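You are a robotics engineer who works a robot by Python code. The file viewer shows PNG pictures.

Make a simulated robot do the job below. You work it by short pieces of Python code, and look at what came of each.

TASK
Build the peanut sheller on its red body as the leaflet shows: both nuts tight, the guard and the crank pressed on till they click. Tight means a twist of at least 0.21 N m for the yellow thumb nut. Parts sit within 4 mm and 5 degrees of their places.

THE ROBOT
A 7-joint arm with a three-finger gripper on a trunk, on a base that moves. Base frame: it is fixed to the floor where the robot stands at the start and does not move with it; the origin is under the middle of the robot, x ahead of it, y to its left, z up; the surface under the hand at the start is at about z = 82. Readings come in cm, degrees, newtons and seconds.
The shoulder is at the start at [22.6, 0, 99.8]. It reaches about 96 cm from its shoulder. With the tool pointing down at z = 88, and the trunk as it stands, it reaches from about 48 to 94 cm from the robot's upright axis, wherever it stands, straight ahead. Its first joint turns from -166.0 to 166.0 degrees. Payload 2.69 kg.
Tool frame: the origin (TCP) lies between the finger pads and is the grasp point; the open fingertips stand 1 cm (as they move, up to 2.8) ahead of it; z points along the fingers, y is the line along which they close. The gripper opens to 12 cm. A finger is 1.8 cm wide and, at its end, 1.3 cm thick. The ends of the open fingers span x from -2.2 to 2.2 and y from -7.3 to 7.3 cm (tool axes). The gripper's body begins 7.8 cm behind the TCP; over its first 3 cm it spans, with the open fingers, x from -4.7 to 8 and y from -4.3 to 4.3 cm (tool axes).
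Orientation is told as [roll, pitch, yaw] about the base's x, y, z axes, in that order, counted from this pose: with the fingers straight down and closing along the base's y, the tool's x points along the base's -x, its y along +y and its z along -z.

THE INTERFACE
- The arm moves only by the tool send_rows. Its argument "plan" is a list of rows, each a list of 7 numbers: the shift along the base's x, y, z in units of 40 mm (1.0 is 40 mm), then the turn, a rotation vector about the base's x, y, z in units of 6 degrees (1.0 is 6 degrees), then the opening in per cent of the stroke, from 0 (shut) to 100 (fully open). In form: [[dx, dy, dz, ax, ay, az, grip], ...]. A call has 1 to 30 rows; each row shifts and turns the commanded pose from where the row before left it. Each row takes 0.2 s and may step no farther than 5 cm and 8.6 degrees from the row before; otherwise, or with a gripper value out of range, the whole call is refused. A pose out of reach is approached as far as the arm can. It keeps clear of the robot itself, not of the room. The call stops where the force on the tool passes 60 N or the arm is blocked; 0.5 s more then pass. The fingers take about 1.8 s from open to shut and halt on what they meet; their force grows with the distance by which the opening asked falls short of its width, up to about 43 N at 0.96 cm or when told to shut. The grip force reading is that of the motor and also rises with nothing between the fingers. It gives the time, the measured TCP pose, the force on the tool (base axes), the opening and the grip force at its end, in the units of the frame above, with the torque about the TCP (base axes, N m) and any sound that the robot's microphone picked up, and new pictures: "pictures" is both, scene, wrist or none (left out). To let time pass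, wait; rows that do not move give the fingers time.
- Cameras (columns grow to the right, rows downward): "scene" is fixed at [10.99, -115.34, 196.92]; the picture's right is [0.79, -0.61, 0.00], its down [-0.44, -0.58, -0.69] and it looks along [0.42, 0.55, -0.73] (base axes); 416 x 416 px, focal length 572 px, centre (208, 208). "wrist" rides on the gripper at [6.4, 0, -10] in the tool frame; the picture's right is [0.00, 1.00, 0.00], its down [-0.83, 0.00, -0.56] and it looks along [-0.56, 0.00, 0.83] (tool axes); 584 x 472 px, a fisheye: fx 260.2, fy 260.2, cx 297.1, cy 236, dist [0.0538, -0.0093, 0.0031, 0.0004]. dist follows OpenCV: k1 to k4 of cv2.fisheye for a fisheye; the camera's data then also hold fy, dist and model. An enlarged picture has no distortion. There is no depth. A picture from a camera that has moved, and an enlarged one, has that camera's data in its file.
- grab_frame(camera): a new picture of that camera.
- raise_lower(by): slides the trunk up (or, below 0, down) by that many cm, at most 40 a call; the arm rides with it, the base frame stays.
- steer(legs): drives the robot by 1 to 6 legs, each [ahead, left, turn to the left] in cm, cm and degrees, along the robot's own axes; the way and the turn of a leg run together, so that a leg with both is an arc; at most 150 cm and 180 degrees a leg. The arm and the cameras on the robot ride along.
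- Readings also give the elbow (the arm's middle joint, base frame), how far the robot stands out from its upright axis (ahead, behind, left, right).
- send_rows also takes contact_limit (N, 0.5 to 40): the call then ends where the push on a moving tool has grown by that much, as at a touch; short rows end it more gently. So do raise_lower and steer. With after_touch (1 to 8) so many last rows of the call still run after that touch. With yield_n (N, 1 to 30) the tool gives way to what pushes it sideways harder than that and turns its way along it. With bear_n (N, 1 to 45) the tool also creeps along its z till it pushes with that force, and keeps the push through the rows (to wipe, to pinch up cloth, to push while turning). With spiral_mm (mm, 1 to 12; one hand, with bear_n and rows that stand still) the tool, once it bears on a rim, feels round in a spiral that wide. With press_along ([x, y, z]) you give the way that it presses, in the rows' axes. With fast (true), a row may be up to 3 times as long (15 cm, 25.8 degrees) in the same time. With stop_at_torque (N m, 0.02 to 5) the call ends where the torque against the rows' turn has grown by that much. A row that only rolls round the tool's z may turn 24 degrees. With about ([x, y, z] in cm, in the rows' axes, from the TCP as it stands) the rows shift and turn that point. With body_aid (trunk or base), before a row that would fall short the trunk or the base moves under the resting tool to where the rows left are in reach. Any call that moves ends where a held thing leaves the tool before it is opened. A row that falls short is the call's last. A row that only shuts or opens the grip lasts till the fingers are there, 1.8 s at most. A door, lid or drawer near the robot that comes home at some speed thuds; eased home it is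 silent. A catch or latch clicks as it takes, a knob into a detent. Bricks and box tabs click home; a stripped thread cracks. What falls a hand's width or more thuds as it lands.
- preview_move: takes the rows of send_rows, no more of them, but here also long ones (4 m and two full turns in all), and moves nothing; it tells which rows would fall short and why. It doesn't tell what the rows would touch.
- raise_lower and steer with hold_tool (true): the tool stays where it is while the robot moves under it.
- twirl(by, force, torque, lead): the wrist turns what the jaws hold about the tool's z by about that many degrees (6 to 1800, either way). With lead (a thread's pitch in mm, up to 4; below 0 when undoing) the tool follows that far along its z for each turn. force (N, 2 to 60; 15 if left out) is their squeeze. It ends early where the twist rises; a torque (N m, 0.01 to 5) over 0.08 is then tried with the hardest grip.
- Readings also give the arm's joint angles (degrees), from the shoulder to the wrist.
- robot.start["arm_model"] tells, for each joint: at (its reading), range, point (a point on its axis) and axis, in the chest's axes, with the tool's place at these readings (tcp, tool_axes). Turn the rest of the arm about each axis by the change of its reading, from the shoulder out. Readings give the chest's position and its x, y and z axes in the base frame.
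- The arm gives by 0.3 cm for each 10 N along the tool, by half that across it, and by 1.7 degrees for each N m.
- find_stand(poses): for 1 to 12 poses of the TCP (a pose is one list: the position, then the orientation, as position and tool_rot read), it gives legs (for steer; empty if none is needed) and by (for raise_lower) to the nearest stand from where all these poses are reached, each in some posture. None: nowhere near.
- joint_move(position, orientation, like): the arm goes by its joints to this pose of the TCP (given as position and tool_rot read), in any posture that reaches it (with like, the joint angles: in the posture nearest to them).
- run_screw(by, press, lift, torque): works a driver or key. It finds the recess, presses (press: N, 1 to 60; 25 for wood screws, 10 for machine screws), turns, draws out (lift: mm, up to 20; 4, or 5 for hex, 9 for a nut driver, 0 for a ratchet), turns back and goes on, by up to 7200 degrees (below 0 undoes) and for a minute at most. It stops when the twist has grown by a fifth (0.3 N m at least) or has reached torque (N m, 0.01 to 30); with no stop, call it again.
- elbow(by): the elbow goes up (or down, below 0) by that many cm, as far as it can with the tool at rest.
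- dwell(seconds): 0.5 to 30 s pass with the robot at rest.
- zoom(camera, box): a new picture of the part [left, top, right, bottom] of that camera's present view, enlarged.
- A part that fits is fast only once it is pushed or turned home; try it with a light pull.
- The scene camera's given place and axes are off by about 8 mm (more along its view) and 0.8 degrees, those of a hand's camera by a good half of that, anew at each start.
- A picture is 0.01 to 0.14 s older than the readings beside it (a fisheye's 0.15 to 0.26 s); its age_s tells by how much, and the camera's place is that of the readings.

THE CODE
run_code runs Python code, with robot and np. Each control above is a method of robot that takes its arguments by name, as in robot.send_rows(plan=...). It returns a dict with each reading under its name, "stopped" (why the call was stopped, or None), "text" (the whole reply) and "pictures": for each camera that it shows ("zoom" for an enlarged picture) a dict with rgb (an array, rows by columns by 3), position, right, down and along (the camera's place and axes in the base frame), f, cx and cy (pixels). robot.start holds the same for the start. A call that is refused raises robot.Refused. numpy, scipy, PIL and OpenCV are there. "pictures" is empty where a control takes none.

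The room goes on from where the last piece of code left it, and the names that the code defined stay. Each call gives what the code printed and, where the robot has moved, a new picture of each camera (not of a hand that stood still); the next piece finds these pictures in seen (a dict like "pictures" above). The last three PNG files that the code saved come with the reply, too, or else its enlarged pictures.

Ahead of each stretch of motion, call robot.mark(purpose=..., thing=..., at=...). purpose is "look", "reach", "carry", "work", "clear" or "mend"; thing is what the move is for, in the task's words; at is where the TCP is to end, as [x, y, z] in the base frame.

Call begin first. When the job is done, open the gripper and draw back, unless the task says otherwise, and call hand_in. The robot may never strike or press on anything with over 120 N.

Request:
begin()

```text
The code runs in /workdir/runs/start0.
t: 0.0
position: [44.51, -22.12, 115.28]
tool_rot: [0.0, 0.0, -0.1]
contact_force: [-0.8, 0.0, -0.6]
ft_torque: [0.0, -0.03, 0.02]
opening: 11.98
finger_force: 0.0
joint angles: [-22.9, 122.5, 47.4, 103.9, 43.3, 115.2, 75.0]
elbow: [50.28, 8.98, 121.01]
trunk travel left (down, up): [-57.5, 3.8]
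robot x, y, heading: [-0.28, 0.13, 0.2]
stands out: [57.8, 30.6, 30.6, 30.6]
chest position: [12.54, 0.01, 99.84]
chest axes: [[1.0, 0.0, 0.0], [0.0, 1.0, 0.0], [0.0, 0.0, 1.0]]
at 0 s; pictures: scene, wrist
```

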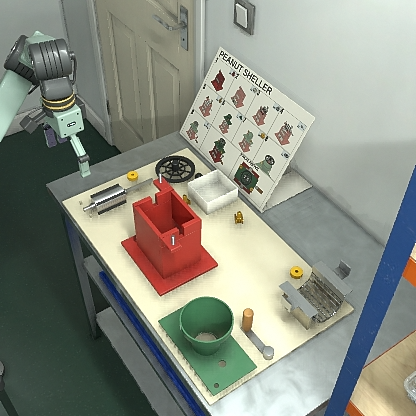

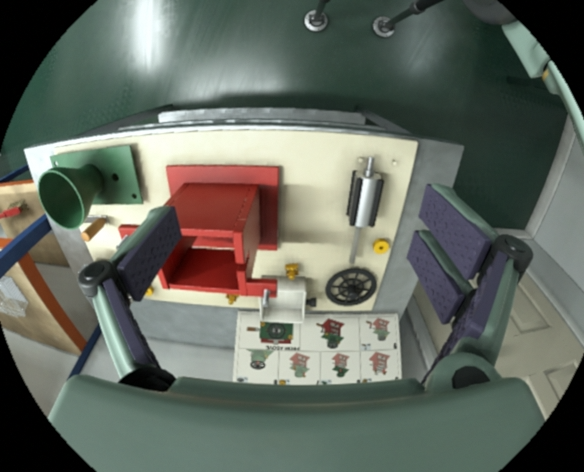

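```python
from PIL import Image
import os
print(os.getcwd())
def save(p,name,scale=1):
    im=Image.fromarray(p['rgb'])
    if scale!=1: im=im.resize((int(im.width*scale),int(im.height*scale)),Image.LANCZOS)
    im.save(name)
def z(cam,box,name=None,scale=1):
    r=robot.zoom(camera=cam,box=box)
    p=r['pictures']['zoom']
    if name: save(p,name,scale)
    return p
print(robot.start.keys())
print(robot.start['arm_model'])
for k,v in robot.start['pictures'].items():
    print(k,{a:b for a,b in v.items() if a!='rgb'})
p=z('scene',[175,45,325,215],'a.png',2)
print(p['rgb'].shape,{a:b for a,b in p.items() if a!='rgb'})
p=z('scene',[70,140,260,300],'b.png',2)
p=z('scene',[150,250,360,410],'c.png',2)
```

```text
/workdir/runs/start0
dict_keys(['stopped', 'text', 't', 'position', 'tool_rot', 'contact_force', 'ft_torque', 'opening', 'finger_force', 'joint angles', 'elbow', 'trunk travel left (down, up)', 'robot x, y, heading', 'stands out', 'chest position', 'chest axes', 'pictures', 'arm_model'])
{'at': [-22.89, 122.47, 47.37, 103.93, 43.3, 115.16, 74.96], 'range': [[-164.0, 164.0], [-66.0, 124.0], [-147.0, 147.0], [2.0, 147.0], [-164.0, 164.0], [-115.0, 115.0], [-172.0, 172.0]], 'point': [[10.0, 0.0, 10.0], [10.0, 0.0, 0.0], [18.39, 3.54, 5.8], [37.81, 8.92, 21.34], [37.73, -0.72, 28.57], [31.98, -22.12, 38.98], [31.98, -22.12, 31.98]], 'axis': [[0.0, 0.0, -1.0], [0.3889, -0.9213, 0.0], [0.7773, 0.3281, 0.5369], [0.6273, -0.4704, -0.6207], [-0.2346, -0.8741, 0.4253], [0.9658, -0.2592, 0.0001], [0.0, -0.0002, -1.0]], 'slides': [False, False, False, False, False, False, False], 'tcp': [31.98, -22.12, 15.44], 'tool_axes': [[-1.0, -0.0002, 0.0], [-0.0002, 1.0, -0.0002], [0.0, -0.0002, -1.0]]}
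scene {'position': array([  10.99, -115.34,  196.92]), 'right': array([ 0.7942, -0.6076,  0.    ]), 'down': array([-0.4409, -0.5764, -0.688 ]), 'along': array([ 0.418 ,  0.5464, -0.7257]), 'f': 571.5, 'cx': 208.0, 'cy': 208.0, 'age_s': 0.114}
wrist {'position': array([ 38.36, -22.1 , 125.17]), 'right': array([-5.4e-03,  1.0e+00, -1.0e-04]), 'down': array([0.8313, 0.0045, 0.5559]), 'along': array([ 0.5559,  0.003 , -0.8313]), 'f': 260.2, 'cx': 297.1, 'cy': 236.0, 'fy': 260.2, 'dist': array([ 0.0538, -0.0093,  0.0031,  0.0004]), 'model': 'fisheye', 'age_s': 0.241}
(416, 416, 3) {'position': array([  10.99, -115.34,  196.92]), 'right': array([ 0.7942, -0.6076,  0.    ]), 'down': array([-0.4409, -0.5764, -0.688 ]), 'along': array([ 0.418 ,  0.5464, -0.7257]), 'f': 1398.4, 'cx': 105.2, 'cy': 398.9, 'age_s': 0.114}
at 0 s; pictures: a.png, b.png, c.png
```

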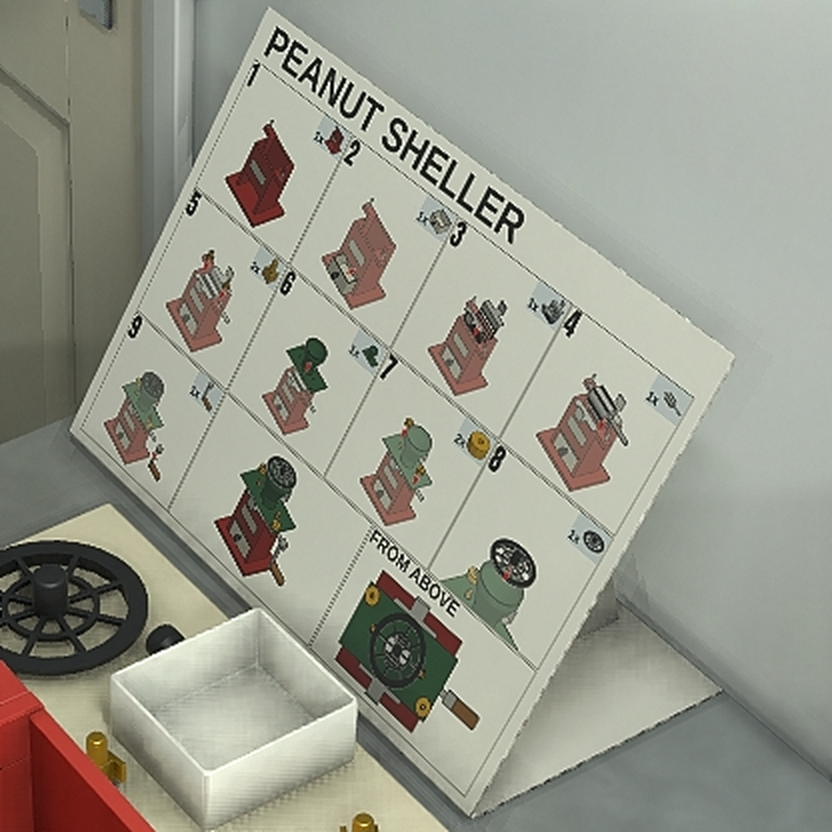

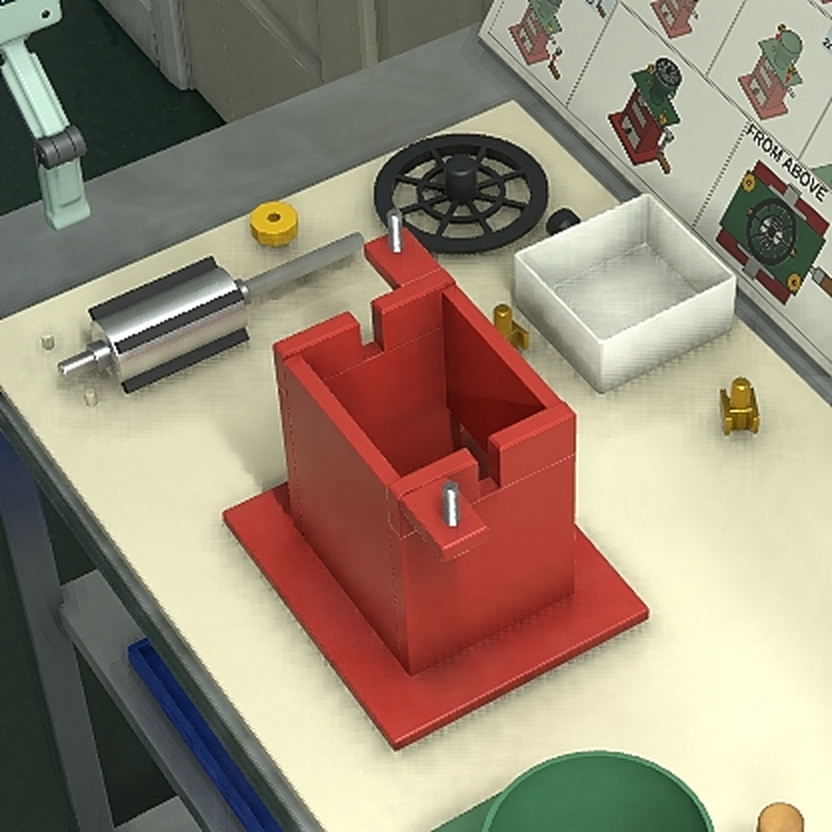

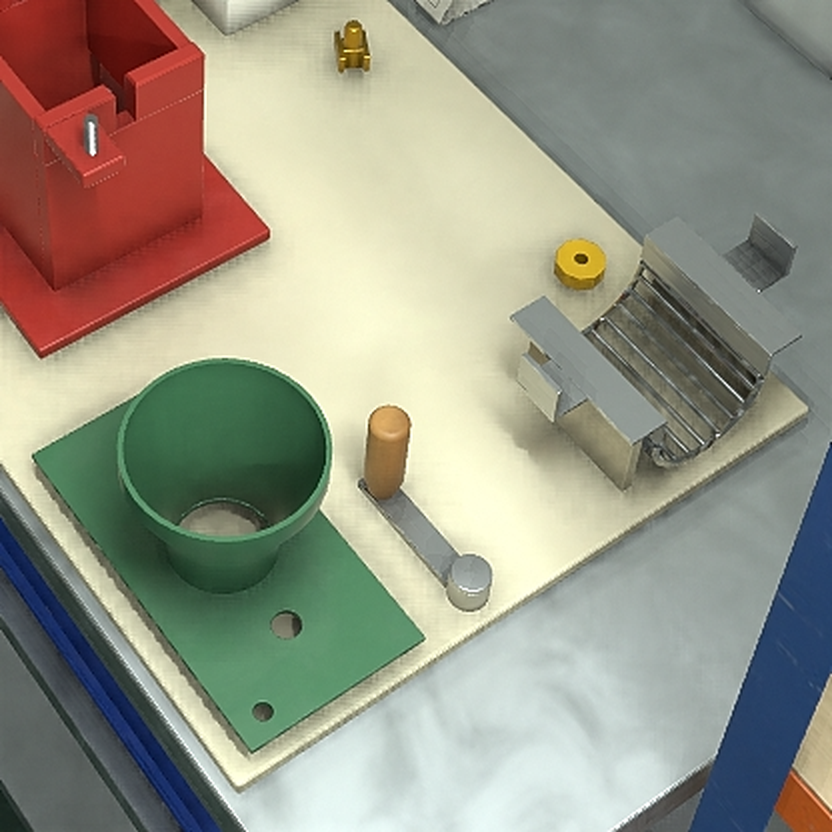

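```python
import cv2
# leaflet corners in a.png (832 px), -> scene pixel
def a2s(u,v):
    f=1398.4; cx,cy=105.2,398.9
    return np.array([(u/2-cx)/f*571.5+208,(v/2-cy)/f*571.5+208])
corn=np.array([a2s(269,8),a2s(734,353),a2s(472,817),a2s(68,433)])
print(corn)
# mosaic at 6x+
S=6
x0,y0=175,42
W,H=144,172
mos=np.zeros((H*S,W*S,3),np.float32);cnt=np.zeros((H*S,W*S,1),np.float32)
for bx in (175,215,250):
    for by in (42,95,146):
        p=z('scene',[bx,by,bx+69,by+69])
        # map mosaic pixel -> zoom pixel
        k=p['f']/571.5
        M=np.array([[k/S,0,(x0-208)*k+p['cx']],[0,k/S,(y0-208)*k+p['cy']]])
        im=cv2.warpAffine(p['rgb'],M,(W*S,H*S),flags=cv2.INTER_CUBIC|cv2.WARP_INVERSE_MAP)
        m=cv2.warpAffine(np.ones((416,416),np.float32),M,(W*S,H*S),flags=cv2.INTER_LINEAR|cv2.WARP_INVERSE_MAP)>0.999
        m=cv2.erode(m.astype(np.uint8),np.ones((5,5)))[...,None]
        mos+=im*m;cnt+=m
mos=(mos/np.maximum(cnt,1)).astype(np.uint8)
src=((corn-[x0,y0])*S).astype(np.float32)
Wd,Hd=1800,1600
Hm=cv2.getPerspectiveTransform(src,np.float32([[0,0],[Wd,0],[Wd,Hd],[0,Hd]]))
leaf=cv2.warpPerspective(mos,Hm,(Wd,Hd),flags=cv2.INTER_CUBIC)
Image.fromarray(leaf[150:650,:]).save('a.png')
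Image.fromarray(leaf[600:1100,:]).save('b.png')
Image.fromarray(leaf[1050:,:]).save('c.png')
```

```text
[[219.97436356  46.61173484]
 [314.99277746 117.10926773]
 [261.45552059 211.92334096]
 [178.90188787 133.45652174]]
at 0 s; pictures: a.png, b.png, c.png
```

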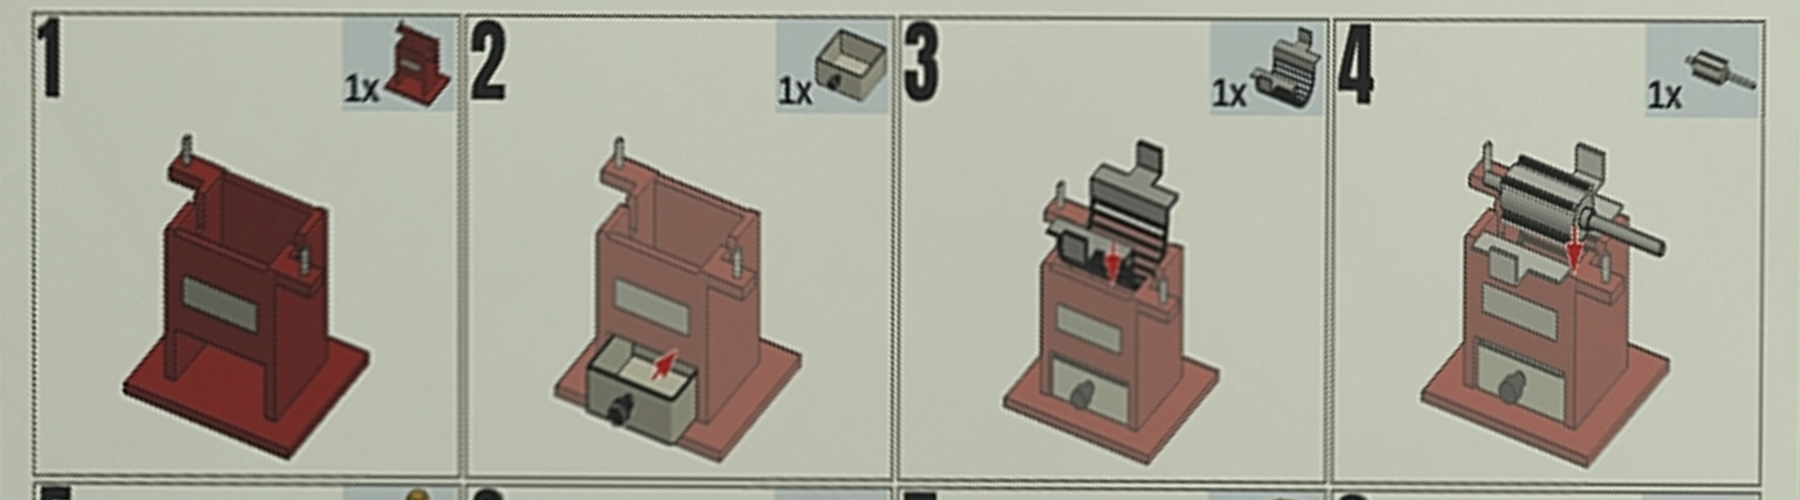

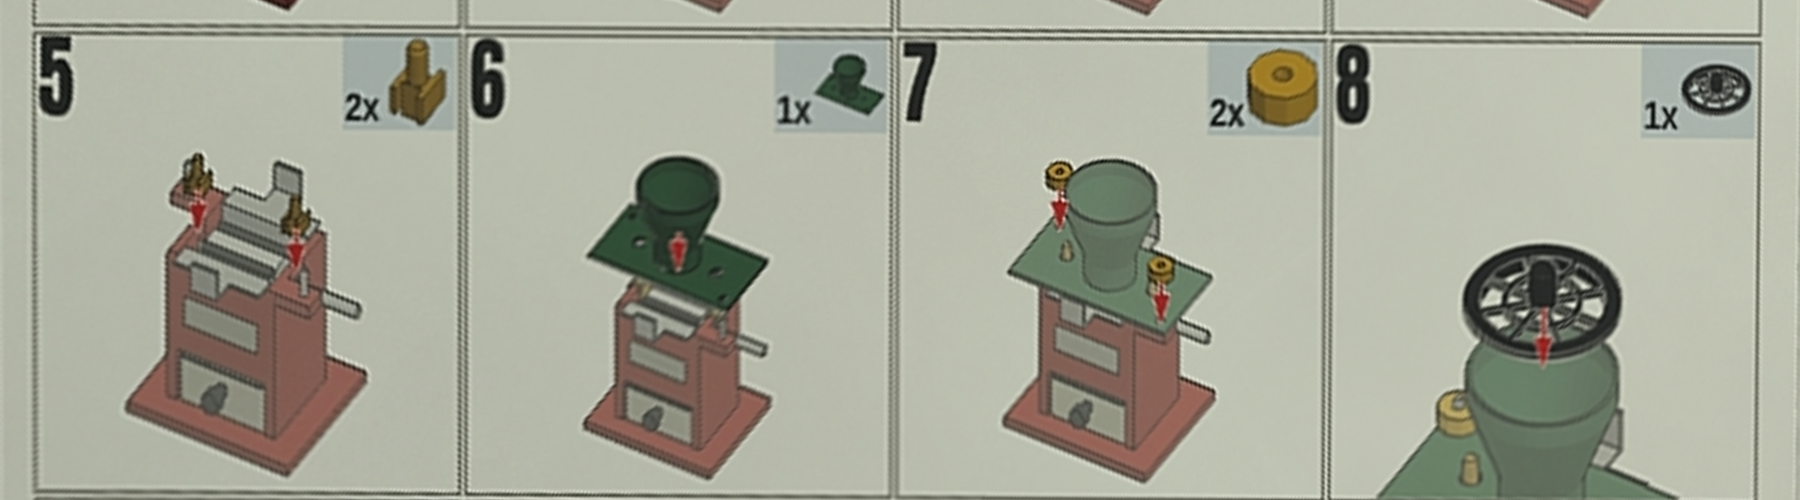

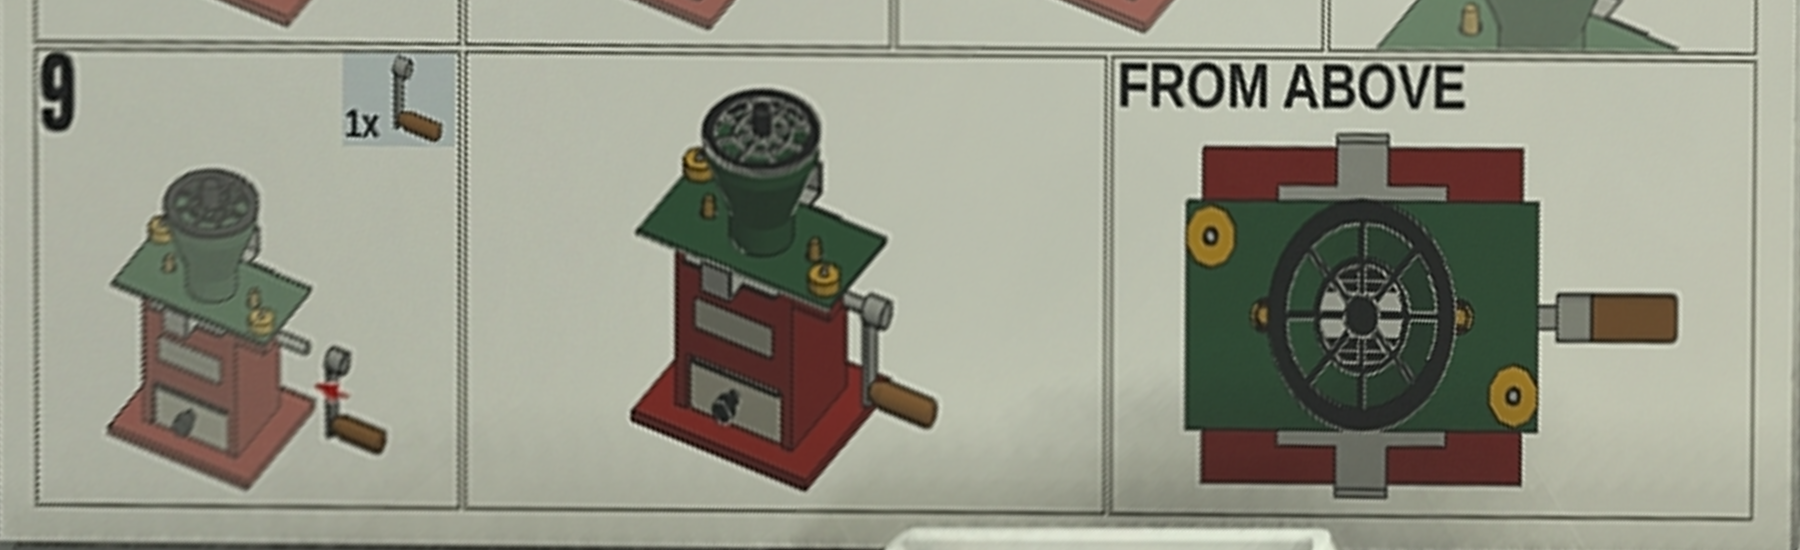

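```python
p1=z('wrist',[150,150,310,310],'a.png',1.6)
print(p1['rgb'].shape,{a:b for a,b in p1.items() if a!='rgb'})
p2=z('wrist',[250,220,400,340],'b.png',1.6)
p3=z('wrist',[310,140,430,280],'c.png',1.6)
```

```text
(584, 584, 3) {'position': array([ 38.36, -22.1 , 125.17]), 'right': array([-5.4e-03,  1.0e+00, -1.0e-04]), 'down': array([0.8313, 0.0045, 0.5559]), 'along': array([ 0.5559,  0.003 , -0.8313]), 'f': 836.2, 'cx': 540.0, 'cy': 315.2, 'age_s': 0.241}
at 0 s; pictures: a.png, b.png, c.png
```

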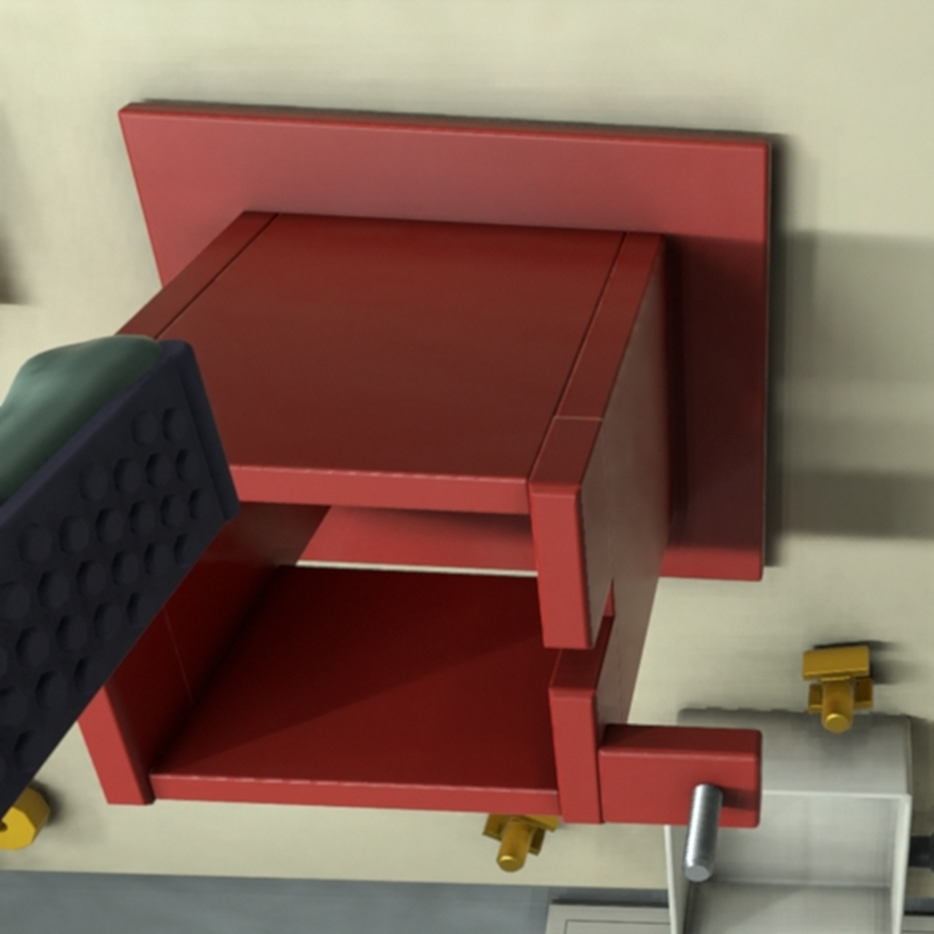

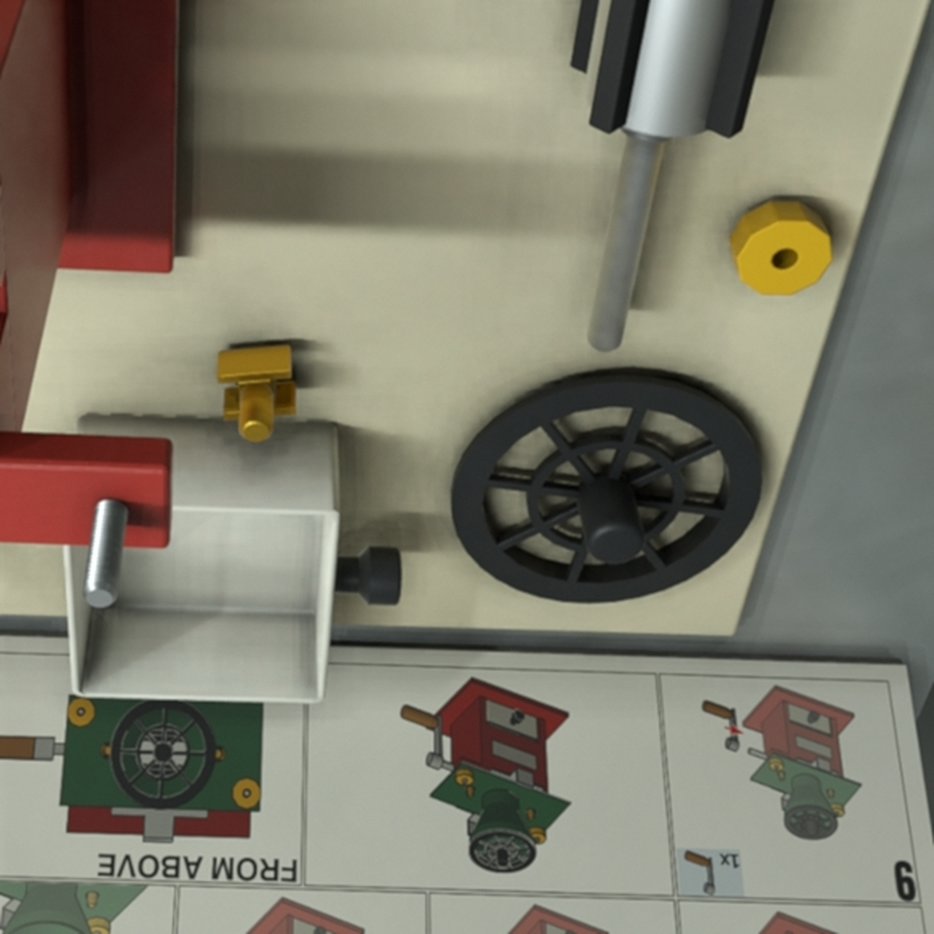

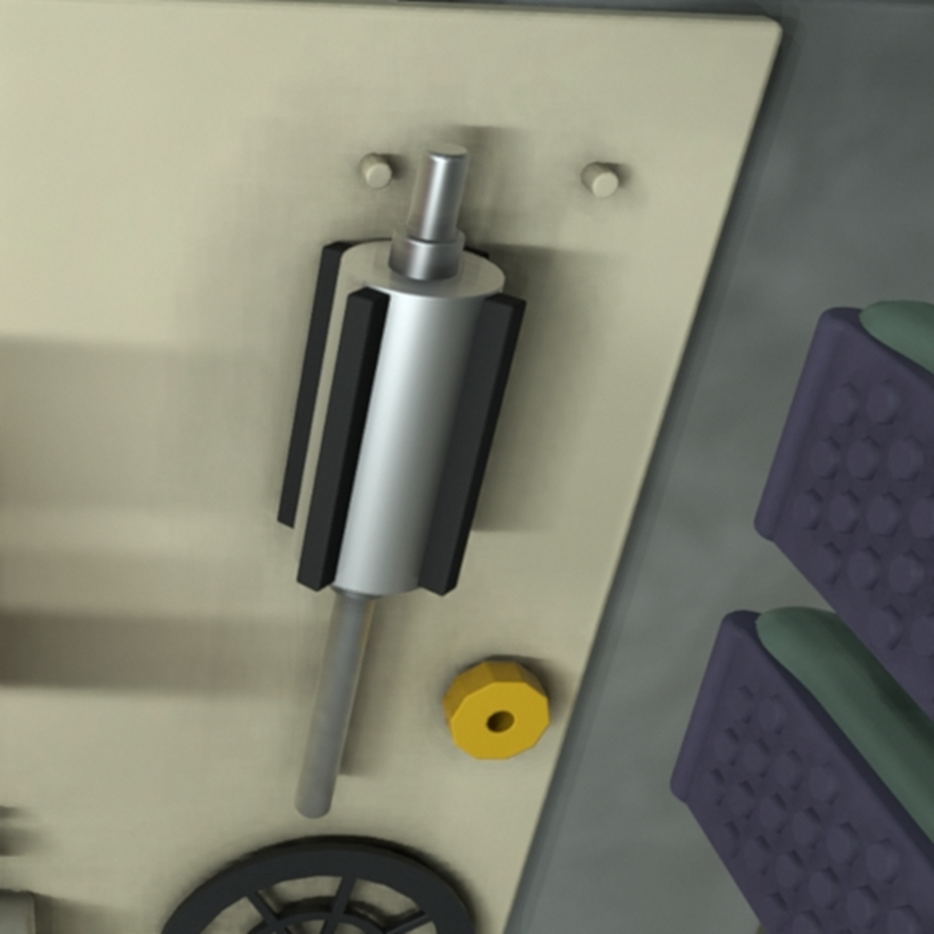

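```python
from scipy.spatial.transform import Rotation as Rot
from PIL import ImageDraw
P={}
P['w_body0']=p1;P['w_drw0']=p2;P['w_rot0']=p3
def ray(p,u,v):
    if p.get('model')=='fisheye':
        K=np.array([[p['f'],0,p['cx']],[0,p['fy'],p['cy']],[0,0,1]])
        x,y=cv2.fisheye.undistortPoints(np.array([[[u,v]]],float),K,np.array(p['dist'],float))[0,0]
    else:
        x=(u-p['cx'])/p['f'];y=(v-p['cy'])/p['f']
    d=np.array(p['along'])+x*np.array(p['right'])+y*np.array(p['down'])
    return np.array(p['position'],float),d/np.linalg.norm(d)
def onz(p,u,v,zz,s=1):
    o,d=ray(p,u/s,v/s); return o+d*(zz-o[2])/d[2]
def onax(p,u,v,ax,val,s=1):
    o,d=ray(p,u/s,v/s); return o+d*(val-o[ax])/d[ax]
def tri(*obs):
    A=np.zeros((3,3));b=np.zeros(3);rs=[]
    for p,u,v,s in obs:
        o,d=ray(p,u/s,v/s);M=np.eye(3)-np.outer(d,d);A+=M;b+=M@o;rs.append((o,M))
    X=np.linalg.solve(A,b)
    return X.round(2),[round(float(np.linalg.norm(M@(X-o))),2) for o,M in rs]
def proj(p,X):
    X=np.atleast_2d(X).astype(float)-p['position']
    c=np.stack([X@p['right'],X@p['down'],X@p['along']],1)
    if p.get('model')=='fisheye':
        r=np.hypot(c[:,0],c[:,1]);th=np.arctan2(r,c[:,2]);k=p['dist']
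        td=th*(1+k[0]*th**2+k[1]*th**4+k[2]*th**6+k[3]*th**8)
        return np.stack([p['f']*td*c[:,0]/r+p['cx'],p['fy']*td*c[:,1]/r+p['cy']],1)
    return np.stack([p['f']*c[:,0]/c[:,2]+p['cx'],p['f']*c[:,1]/c[:,2]+p['cy']],1)
P['s_body']=z('scene',[115,170,225,280],'a.png',2.2)
P['s_scr']=z('scene',[275,255,355,335],'b.png',2.2)
P['s_lid']=z('scene',[155,285,280,400],'c.png',2.2)
```

```text
at 0 s; pictures: a.png, b.png, c.png
```

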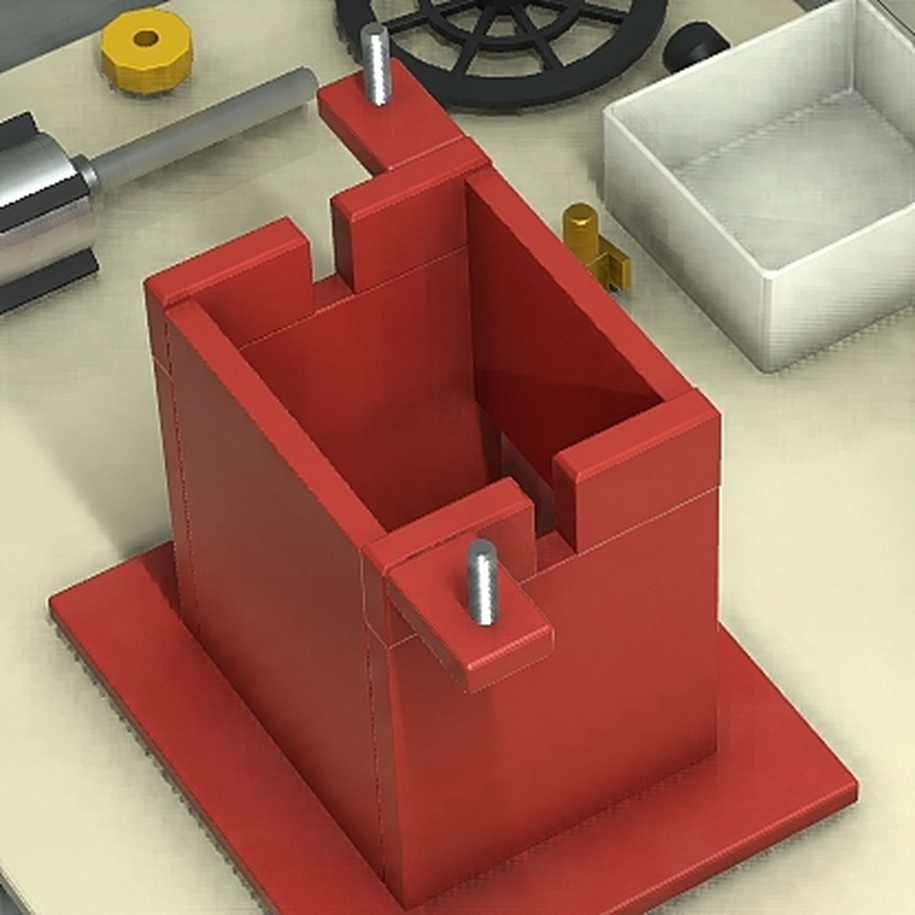

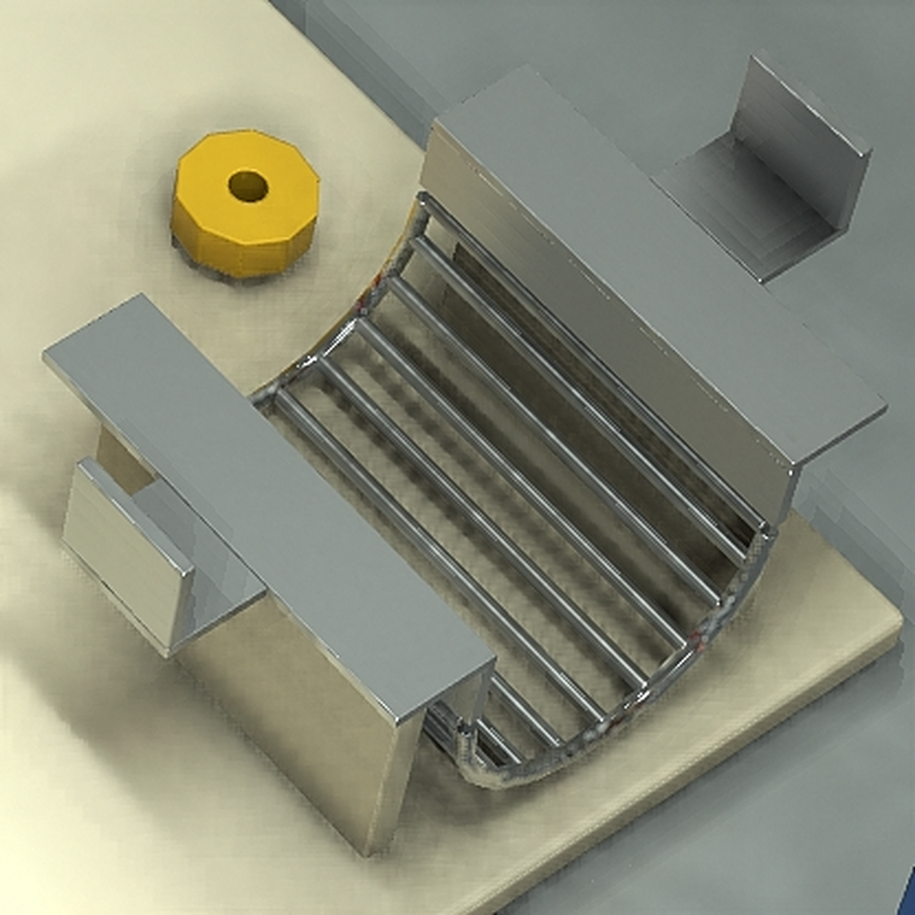

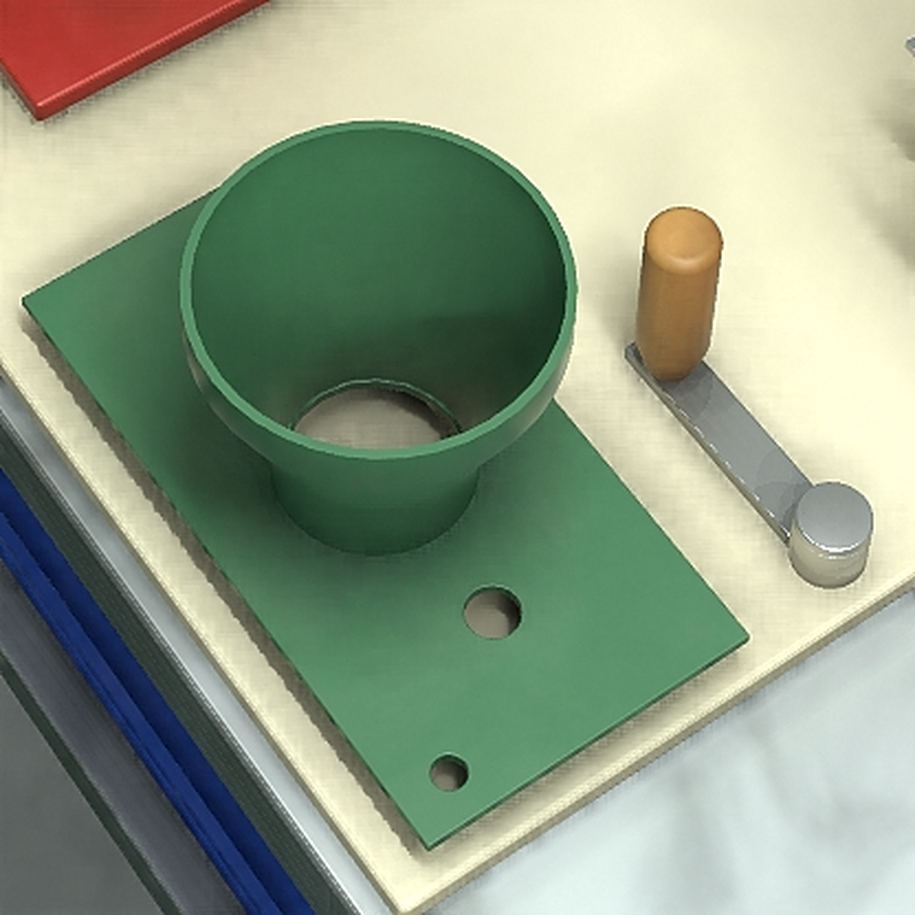

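```python
P['s_drw']=z('scene',[150,150,250,235],'a.png',2.2)
P['s_rot']=z('scene',[75,155,170,225],'b.png',2.2)
P['w_lid0']=z('wrist',[25,135,150,260],'c.png',1.6)
sb=P['s_body'];wb=P['w_body0']
for n,a,b in [('stud+ top',(375,31),(698,871)),('stud+ base',(378,100),(708,793)),('top -x+y corner',(145,281),(580,487)),('top +x+y',(466,139),(600,821)),('top +x-y',(720,414),(108,801)),('base -x+y',(50,601),(769,142)),('nut1 hole',(147,37),None)]:
    if b: print(n,tri((sb,*a,2.2),(wb,*b,1.6)))
print('nut1',tri((sb,147,37,2.2),(P['w_rot0'],500,721,1.6)))
print('blk1 top',tri((sb,580,213,2.2),(wb,836,720,1.6)))
print('drawer corner',tri((sb,607,108,2.2),(P['w_drw0'],335,511,1.6)))
```

```text
stud+ top (array([ 64.49, -26.46, 101.53]), [0.83, 0.83])
stud+ base (array([ 64.46, -26.47,  98.78]), [0.88, 0.88])
top -x+y corner (array([ 54.9 , -28.77,  98.54]), [0.69, 0.69])
top +x+y (array([ 65.56, -29.5 ,  98.82]), [0.86, 0.86])
top +x-y (array([ 64.99, -42.89,  98.7 ]), [0.83, 0.83])
base -x+y (array([ 52.04, -25.08,  82.57]), [0.65, 0.65])
nut1 (array([68.1 , -5.1 , 83.39]), [0.91, 0.91])
blk1 top (array([ 73.78, -23.29,  85.79]), [0.94, 0.94])
drawer corner (array([ 76.88, -20.48,  86.71]), [0.97, 0.97])
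at 0 s; pictures: a.png, b.png, c.png
```

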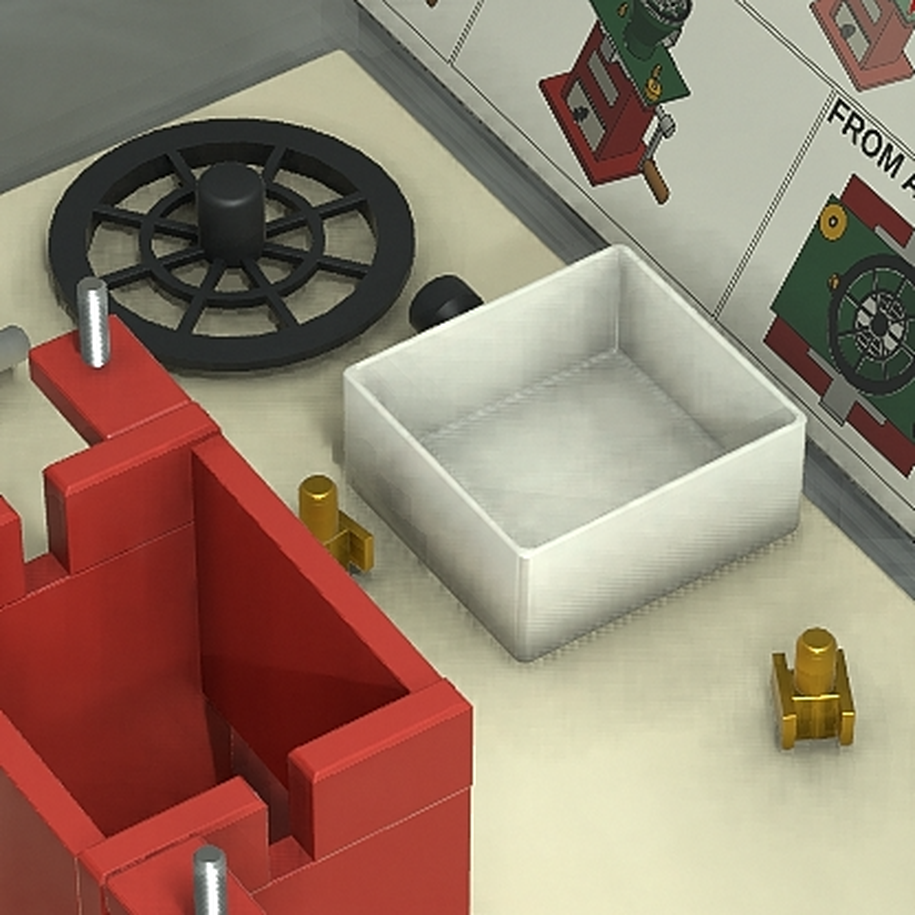

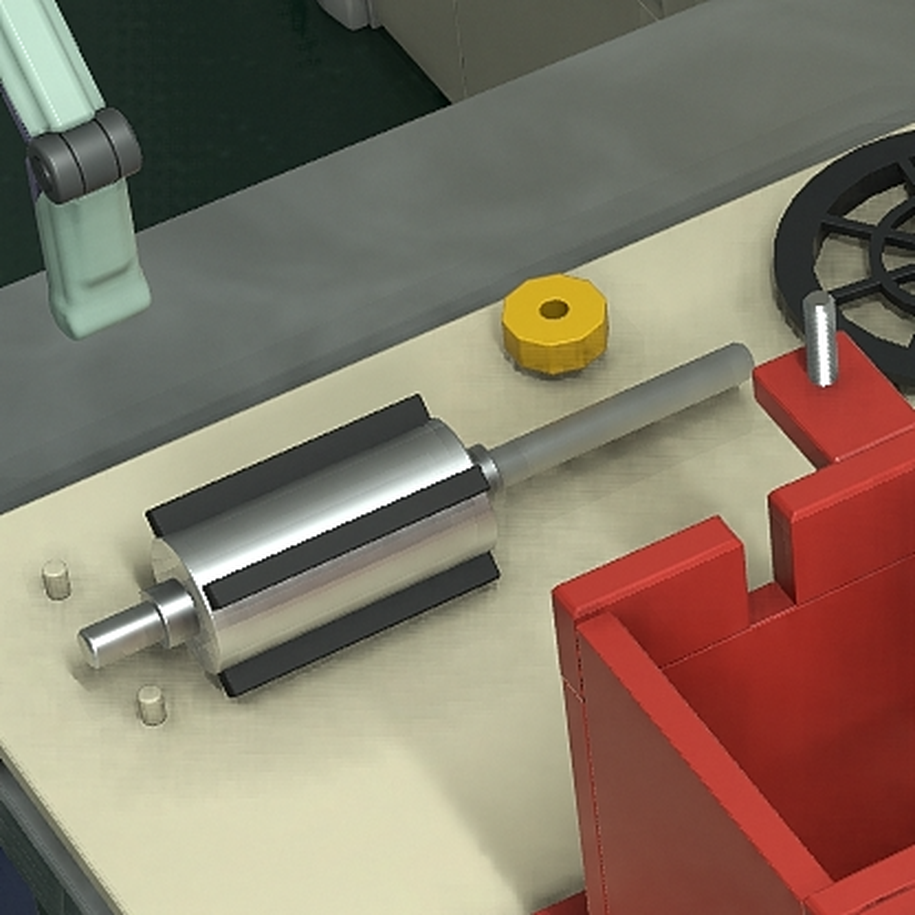

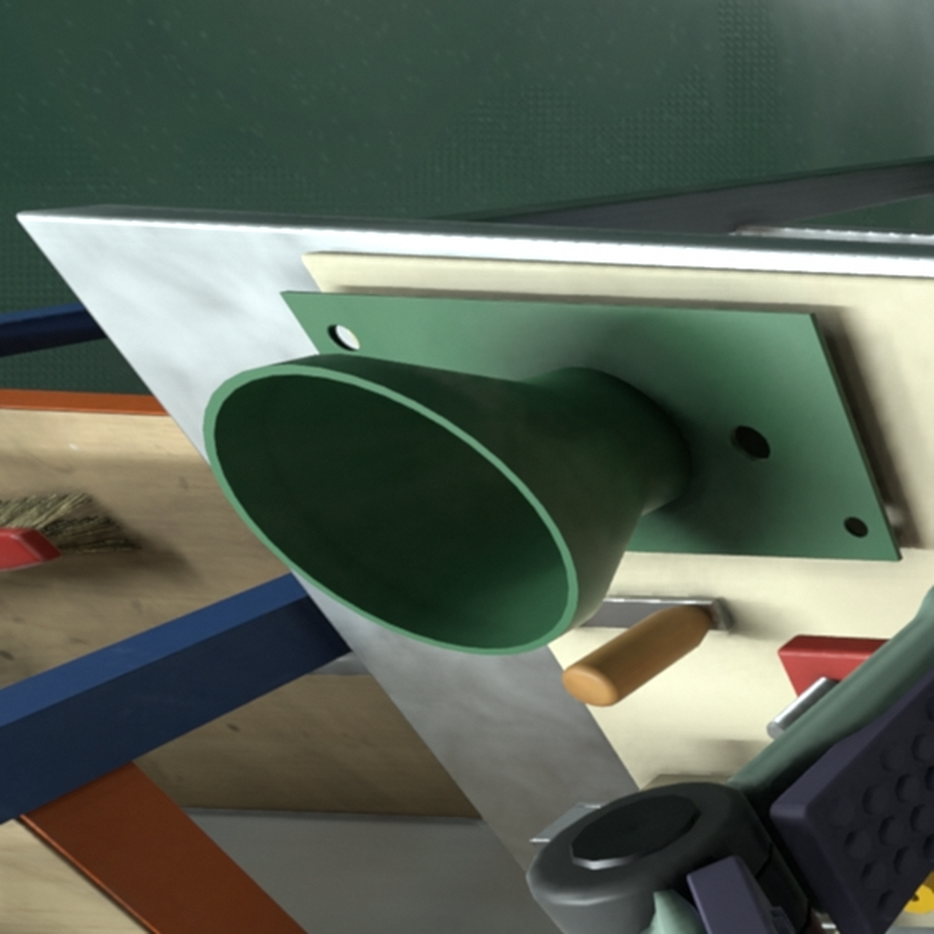

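```python
np.set_printoptions(precision=2,suppress=True,linewidth=160)
sd=P['s_drw'];wd=P['w_drw0']
print('drawer corners')
print(tri((sd,345,372,2.2),(wd,335,511,1.6)))
print(tri((sd,618,245,2.2),(wd,324,700,1.6)))
print(tri((sd,805,418,2.2),(wd,72,694,1.6)))
print('blk2',tri((sd,817,640,2.2),(wb,511,860,1.6)))
print('guard knob',tri((sd,231,180,2.2),(wd,614,540,1.6)))
print('knob',onz(wd,400,575,84.4,1.6),onz(wd,360,575,84.4,1.6),onz(wd,380,547,84.4,1.6),onz(wd,380,604,84.4,1.6))
sl=P['s_lid'];wl=P['w_lid0']
print('lid corners',tri((sl,23,299,2.2),(wl,812,314,1.6)),tri((sl,428,846,2.2),(wl,282,292,1.6)))
print('lid hole',tri((sl,449,772,2.2),(wl,344,338,1.6)))
print('crank handle top',tri((sl,683,238,2.2),(wl,588,686,1.6)))
R0=np.array([[-1,0,0],[0,1,0],[0,0,-1.]])
def Rtool(rpy): return Rot.from_euler('xyz',rpy,degrees=True).as_matrix()@R0
def rpy_of(R): return Rot.from_matrix(R@R0.T).as_euler('xyz',degrees=True)
AM=robot.start['arm_model']
def fk(q,chest):
    Rm=np.eye(3);t=np.zeros(3);pts=[]
    for i in range(7):
        a=np.array(AM['axis'][i]);a/=np.linalg.norm(a);p=np.array(AM['point'][i])
        Ri=Rot.from_rotvec(a*np.radians(q[i]-AM['at'][i])).as_matrix()
        pts.append(Rm@p+t+chest)
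        t=Rm@(p-Ri@p)+t;Rm=Rm@Ri
    return Rm@np.array(AM['tcp'])+t+chest,Rm@np.array(AM['tool_axes']).T,np.array(pts)
print(fk(AM['at'],np.array(robot.start['chest position'])))
print(fk([0,90,0,0,0,0,0],np.array(robot.start['chest position'])))
r=robot.preview_move(plan=[[9,0.5,-3,0,0,-15,50]]);print(r['text'])
r=robot.preview_move(plan=[[9,0.5,-3,0,0,15,50]]);print(r['text'])
```

```text
drawer corners
(array([ 76.79, -20.5 ,  86.76]), [1.01, 1.01])
(array([ 86.96, -20.84,  86.84]), [1.18, 1.18])
(array([ 86.56, -30.6 ,  86.99]), [1.09, 1.09])
blk2 (array([ 81.79, -37.16,  85.73]), [1.04, 1.04])
guard knob (array([ 79.72, -10.  ,  85.46]), [0.95, 0.95])
knob [ 84.15 -17.31  84.4 ] [ 84.16 -18.9   84.4 ] [ 82.56 -18.17  84.4 ] [ 85.86 -18.03  84.4 ]
lid corners (array([ 46.11, -51.53,  83.8 ]), [0.73, 0.73]) (array([ 45.2 , -73.6 ,  83.99]), [0.84, 0.84])
lid hole (array([ 47.04, -72.2 ,  84.05]), [0.85, 0.85])
crank handle top (array([ 61.51, -64.89,  89.64]), [0.88, 0.88])
(array([ 44.52, -22.11, 115.28]), array([[-1., -0.,  0.],
       [-0.,  1., -0.],
       [ 0., -0., -1.]]), array([[ 22.54,   0.01, 109.84],
       [ 22.54,   0.01,  99.84],
       [ 30.93,   3.55, 105.64],
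       [ 50.35,   8.93, 121.18],
       [ 50.27,  -0.71, 128.41],
       [ 44.52, -22.11, 138.82],
       [ 44.52, -22.11, 131.82]]))
(array([118.08,   0.01,  99.84]), array([[ 0.,  0.,  1.],
       [ 0.,  1., -0.],
       [-1.,  0.,  0.]]), array([[ 22.54,   0.01, 109.84],
       [ 22.54,   0.01,  99.84],
       [ 33.34,   0.01,  99.84],
       [ 58.54,   0.  , 103.37],
       [ 70.06,   0.  ,  99.83],
       [ 94.54,   0.01,  99.84],
       [101.54,   0.01,  99.84]]))
would fall short: row 1 (row 1: joint 6, 7 at its end (1 is at the shoulder); short by 11.9 cm and 29.0 degrees; another posture of the arm reaches the last pose; with body_aid the robot looks for a place from which the rows are in reach)
every row is in reach
at 0 s; pictures: scene, wrist
```

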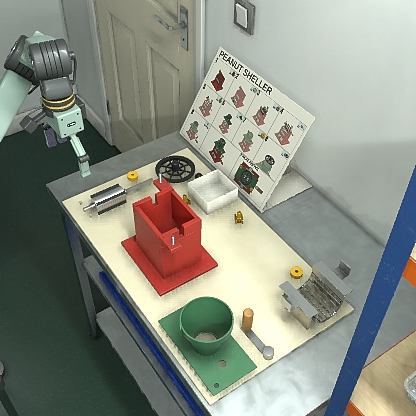

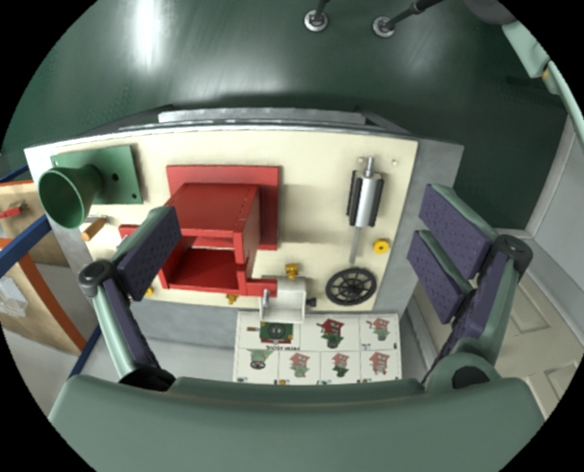

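```python
def Rlean(yaw,tilt=0):
    # hand leans toward its camera side by tilt
    return Rot.from_euler('z',yaw,degrees=True).as_matrix()@R0@Rot.from_euler('y',-tilt,degrees=True).as_matrix()
print(Rlean(180,20))
from scipy.optimize import least_squares
lo=np.array(AM['range'])[:,0];hi=np.array(AM['range'])[:,1]
def ik(X,R,chest,q0,w=0.002):
    def f(q):
        t,Rm,_=fk(q,chest)
        return np.r_[t-X,Rot.from_matrix(Rm@R.T).as_rotvec()*30,w*(q-q0)]
    s=least_squares(f,np.clip(q0,lo+.1,hi-.1),bounds=(lo,hi))
    return s.x,np.linalg.norm(f(s.x)[:6])
poses={'drw pick':([82,-17.5,86],Rlean(270,20)),'drw pre':([79,-36,87],Rlean(180,20)),'drw in':([68,-36,87],Rlean(180,20)),
'scr pick':([76,-71,91],Rlean(90)),'scr put':([52,-36,108],Rlean(90)),'rot pick':([56,-9,87],Rlean(180)),'rot put':([60,-36,100],Rlean(270)),
'lid':([52,-62,92],Rlean(90)),'guard':([80,-10,87],Rlean(90)),'guard put':([60,-36,115],Rlean(90)),'nut2':([79,-63,85],Rlean(90))}
for y0 in (-28,-34,-40):
    print(y0)
    for n,(X,R) in poses.items():
        q,e=ik(np.array(X),R,np.array([12.54,y0,99.84]),np.array([-10,115,40,70,60,90,-20.]))
        print('  ',n,q.round(0),round(e,2))
print(robot.find_stand(poses=[list(map(float,X))+list(map(float,rpy_of(R))) for X,R in poses.values()])['text'])
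save(seen['wrist'],'a.png',2)
w0=robot.start['pictures']['wrist'];s0=robot.start['pictures']['scene']
print(onz(w0,316,20,3),onz(w0,385,27,3),onz(s0,2,375,3))
print('blue post',tri((s0,345,416,1),(w0,0,272,1)),onz(s0,330,405,82),onz(w0,24,148,81.5))
```

```text
[[ 0.94 -0.   -0.34]
 [-0.   -1.    0.  ]
 [-0.34  0.   -0.94]]
-28
   drw pick [ -53.   95.   84.   71.   69.   91. -110.] 0.0
   drw pre [-23.  95.  83.  61.  76. 114. -42.] 0.0
   drw in [-39. 101.  87.  92.  62. 104. -57.] 0.0
   scr pick [ 19. 100.  82.  39.  90. 103.  31.] 0.0
   scr put [-49. 110.  47. 116.  50. 115.   6.] 0.0
   rot pick [-92.  96.  75. 124.  77.  99. -34.] 0.0
   rot put [ -57.  124.   71.  114.   52.   91. -153.] 0.0
   lid [ -8. 105.  77. 109.  72.  98. -14.] 0.0
   guard [-55.  96.  81.  76.  87. 100.  69.] 0.0
   guard put [-48. 123.  57.  94.  50. 115.  25.] 0.0
   nut2 [ 4. 95. 84. 56. 89. 98. 30.] 0.0
-34
   drw pick [ -54.   93.   80.   64.   72.   96. -102.] 0.0
   drw pre [-30.  95.  83.  63.  76. 115. -37.] 0.0
   drw in [-46. 101.  87.  94.  63. 105. -51.] 0.0
   scr pick [  6. 100.  81.  57.  86. 103.  26.] 0.0
   scr put [-61. 110.  46. 118.  49. 115.  16.] 0.0
   rot pick [-96.  94.  76. 118.  79. 100. -24.] 0.0
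   rot put [ -67.  124.   70.  116.   51.   91. -144.] 0.0
   lid [-18. 104.  74. 117.  70.  98. -13.] 0.0
   guard [-57.  96.  81.  69.  88. 100.  77.] 0.0
   guard put [-58. 123.  56.  95.  50. 115.  33.] 0.0
   nut2 [-6. 95. 84. 67. 87. 98. 29.] 0.0
-40
   drw pick [-54.  91.  77.  54.  76. 101. -94.] 0.0
   drw pre [-35.  96.  85.  62.  76. 115. -31.] 0.0
   drw in [-52. 100.  86.  94.  65. 108. -45.] 0.0
   scr pick [ -5. 100.  81.  68.  84. 102.  25.] 0.0
   scr put [-72. 110.  46. 117.  49. 115.  28.] 0.0
   rot pick [-98.  94.  76. 110.  82. 101. -14.] 0.0
   rot put [ -76.  124.   71.  115.   51.   91. -135.] 0.0
   lid [-28. 103.  70. 124.  68.  99. -10.] 0.0
   guard [-58.  96.  81.  61.  89. 100.  87.] 0.0
   guard put [-67. 123.  56.  95.  50. 115.  43.] 0.0
   nut2 [-15.  96.  84.  74.  86.  97.  30.] 0.0
legs: [[15.0, -30.0, 0.0]]
by: 0.0
[ 11.5  -14.35   3.  ] [11.84 15.52  3.  ] [11.59  9.58  3.  ]
blue post (array([ 62.49, -94.32,  96.48]), [5.0, 5.0]) [ 62.98 -89.32  82.  ] [ 43.12 -86.04  81.5 ]
at 0 s; pictures: scene, wrist, a.png
```

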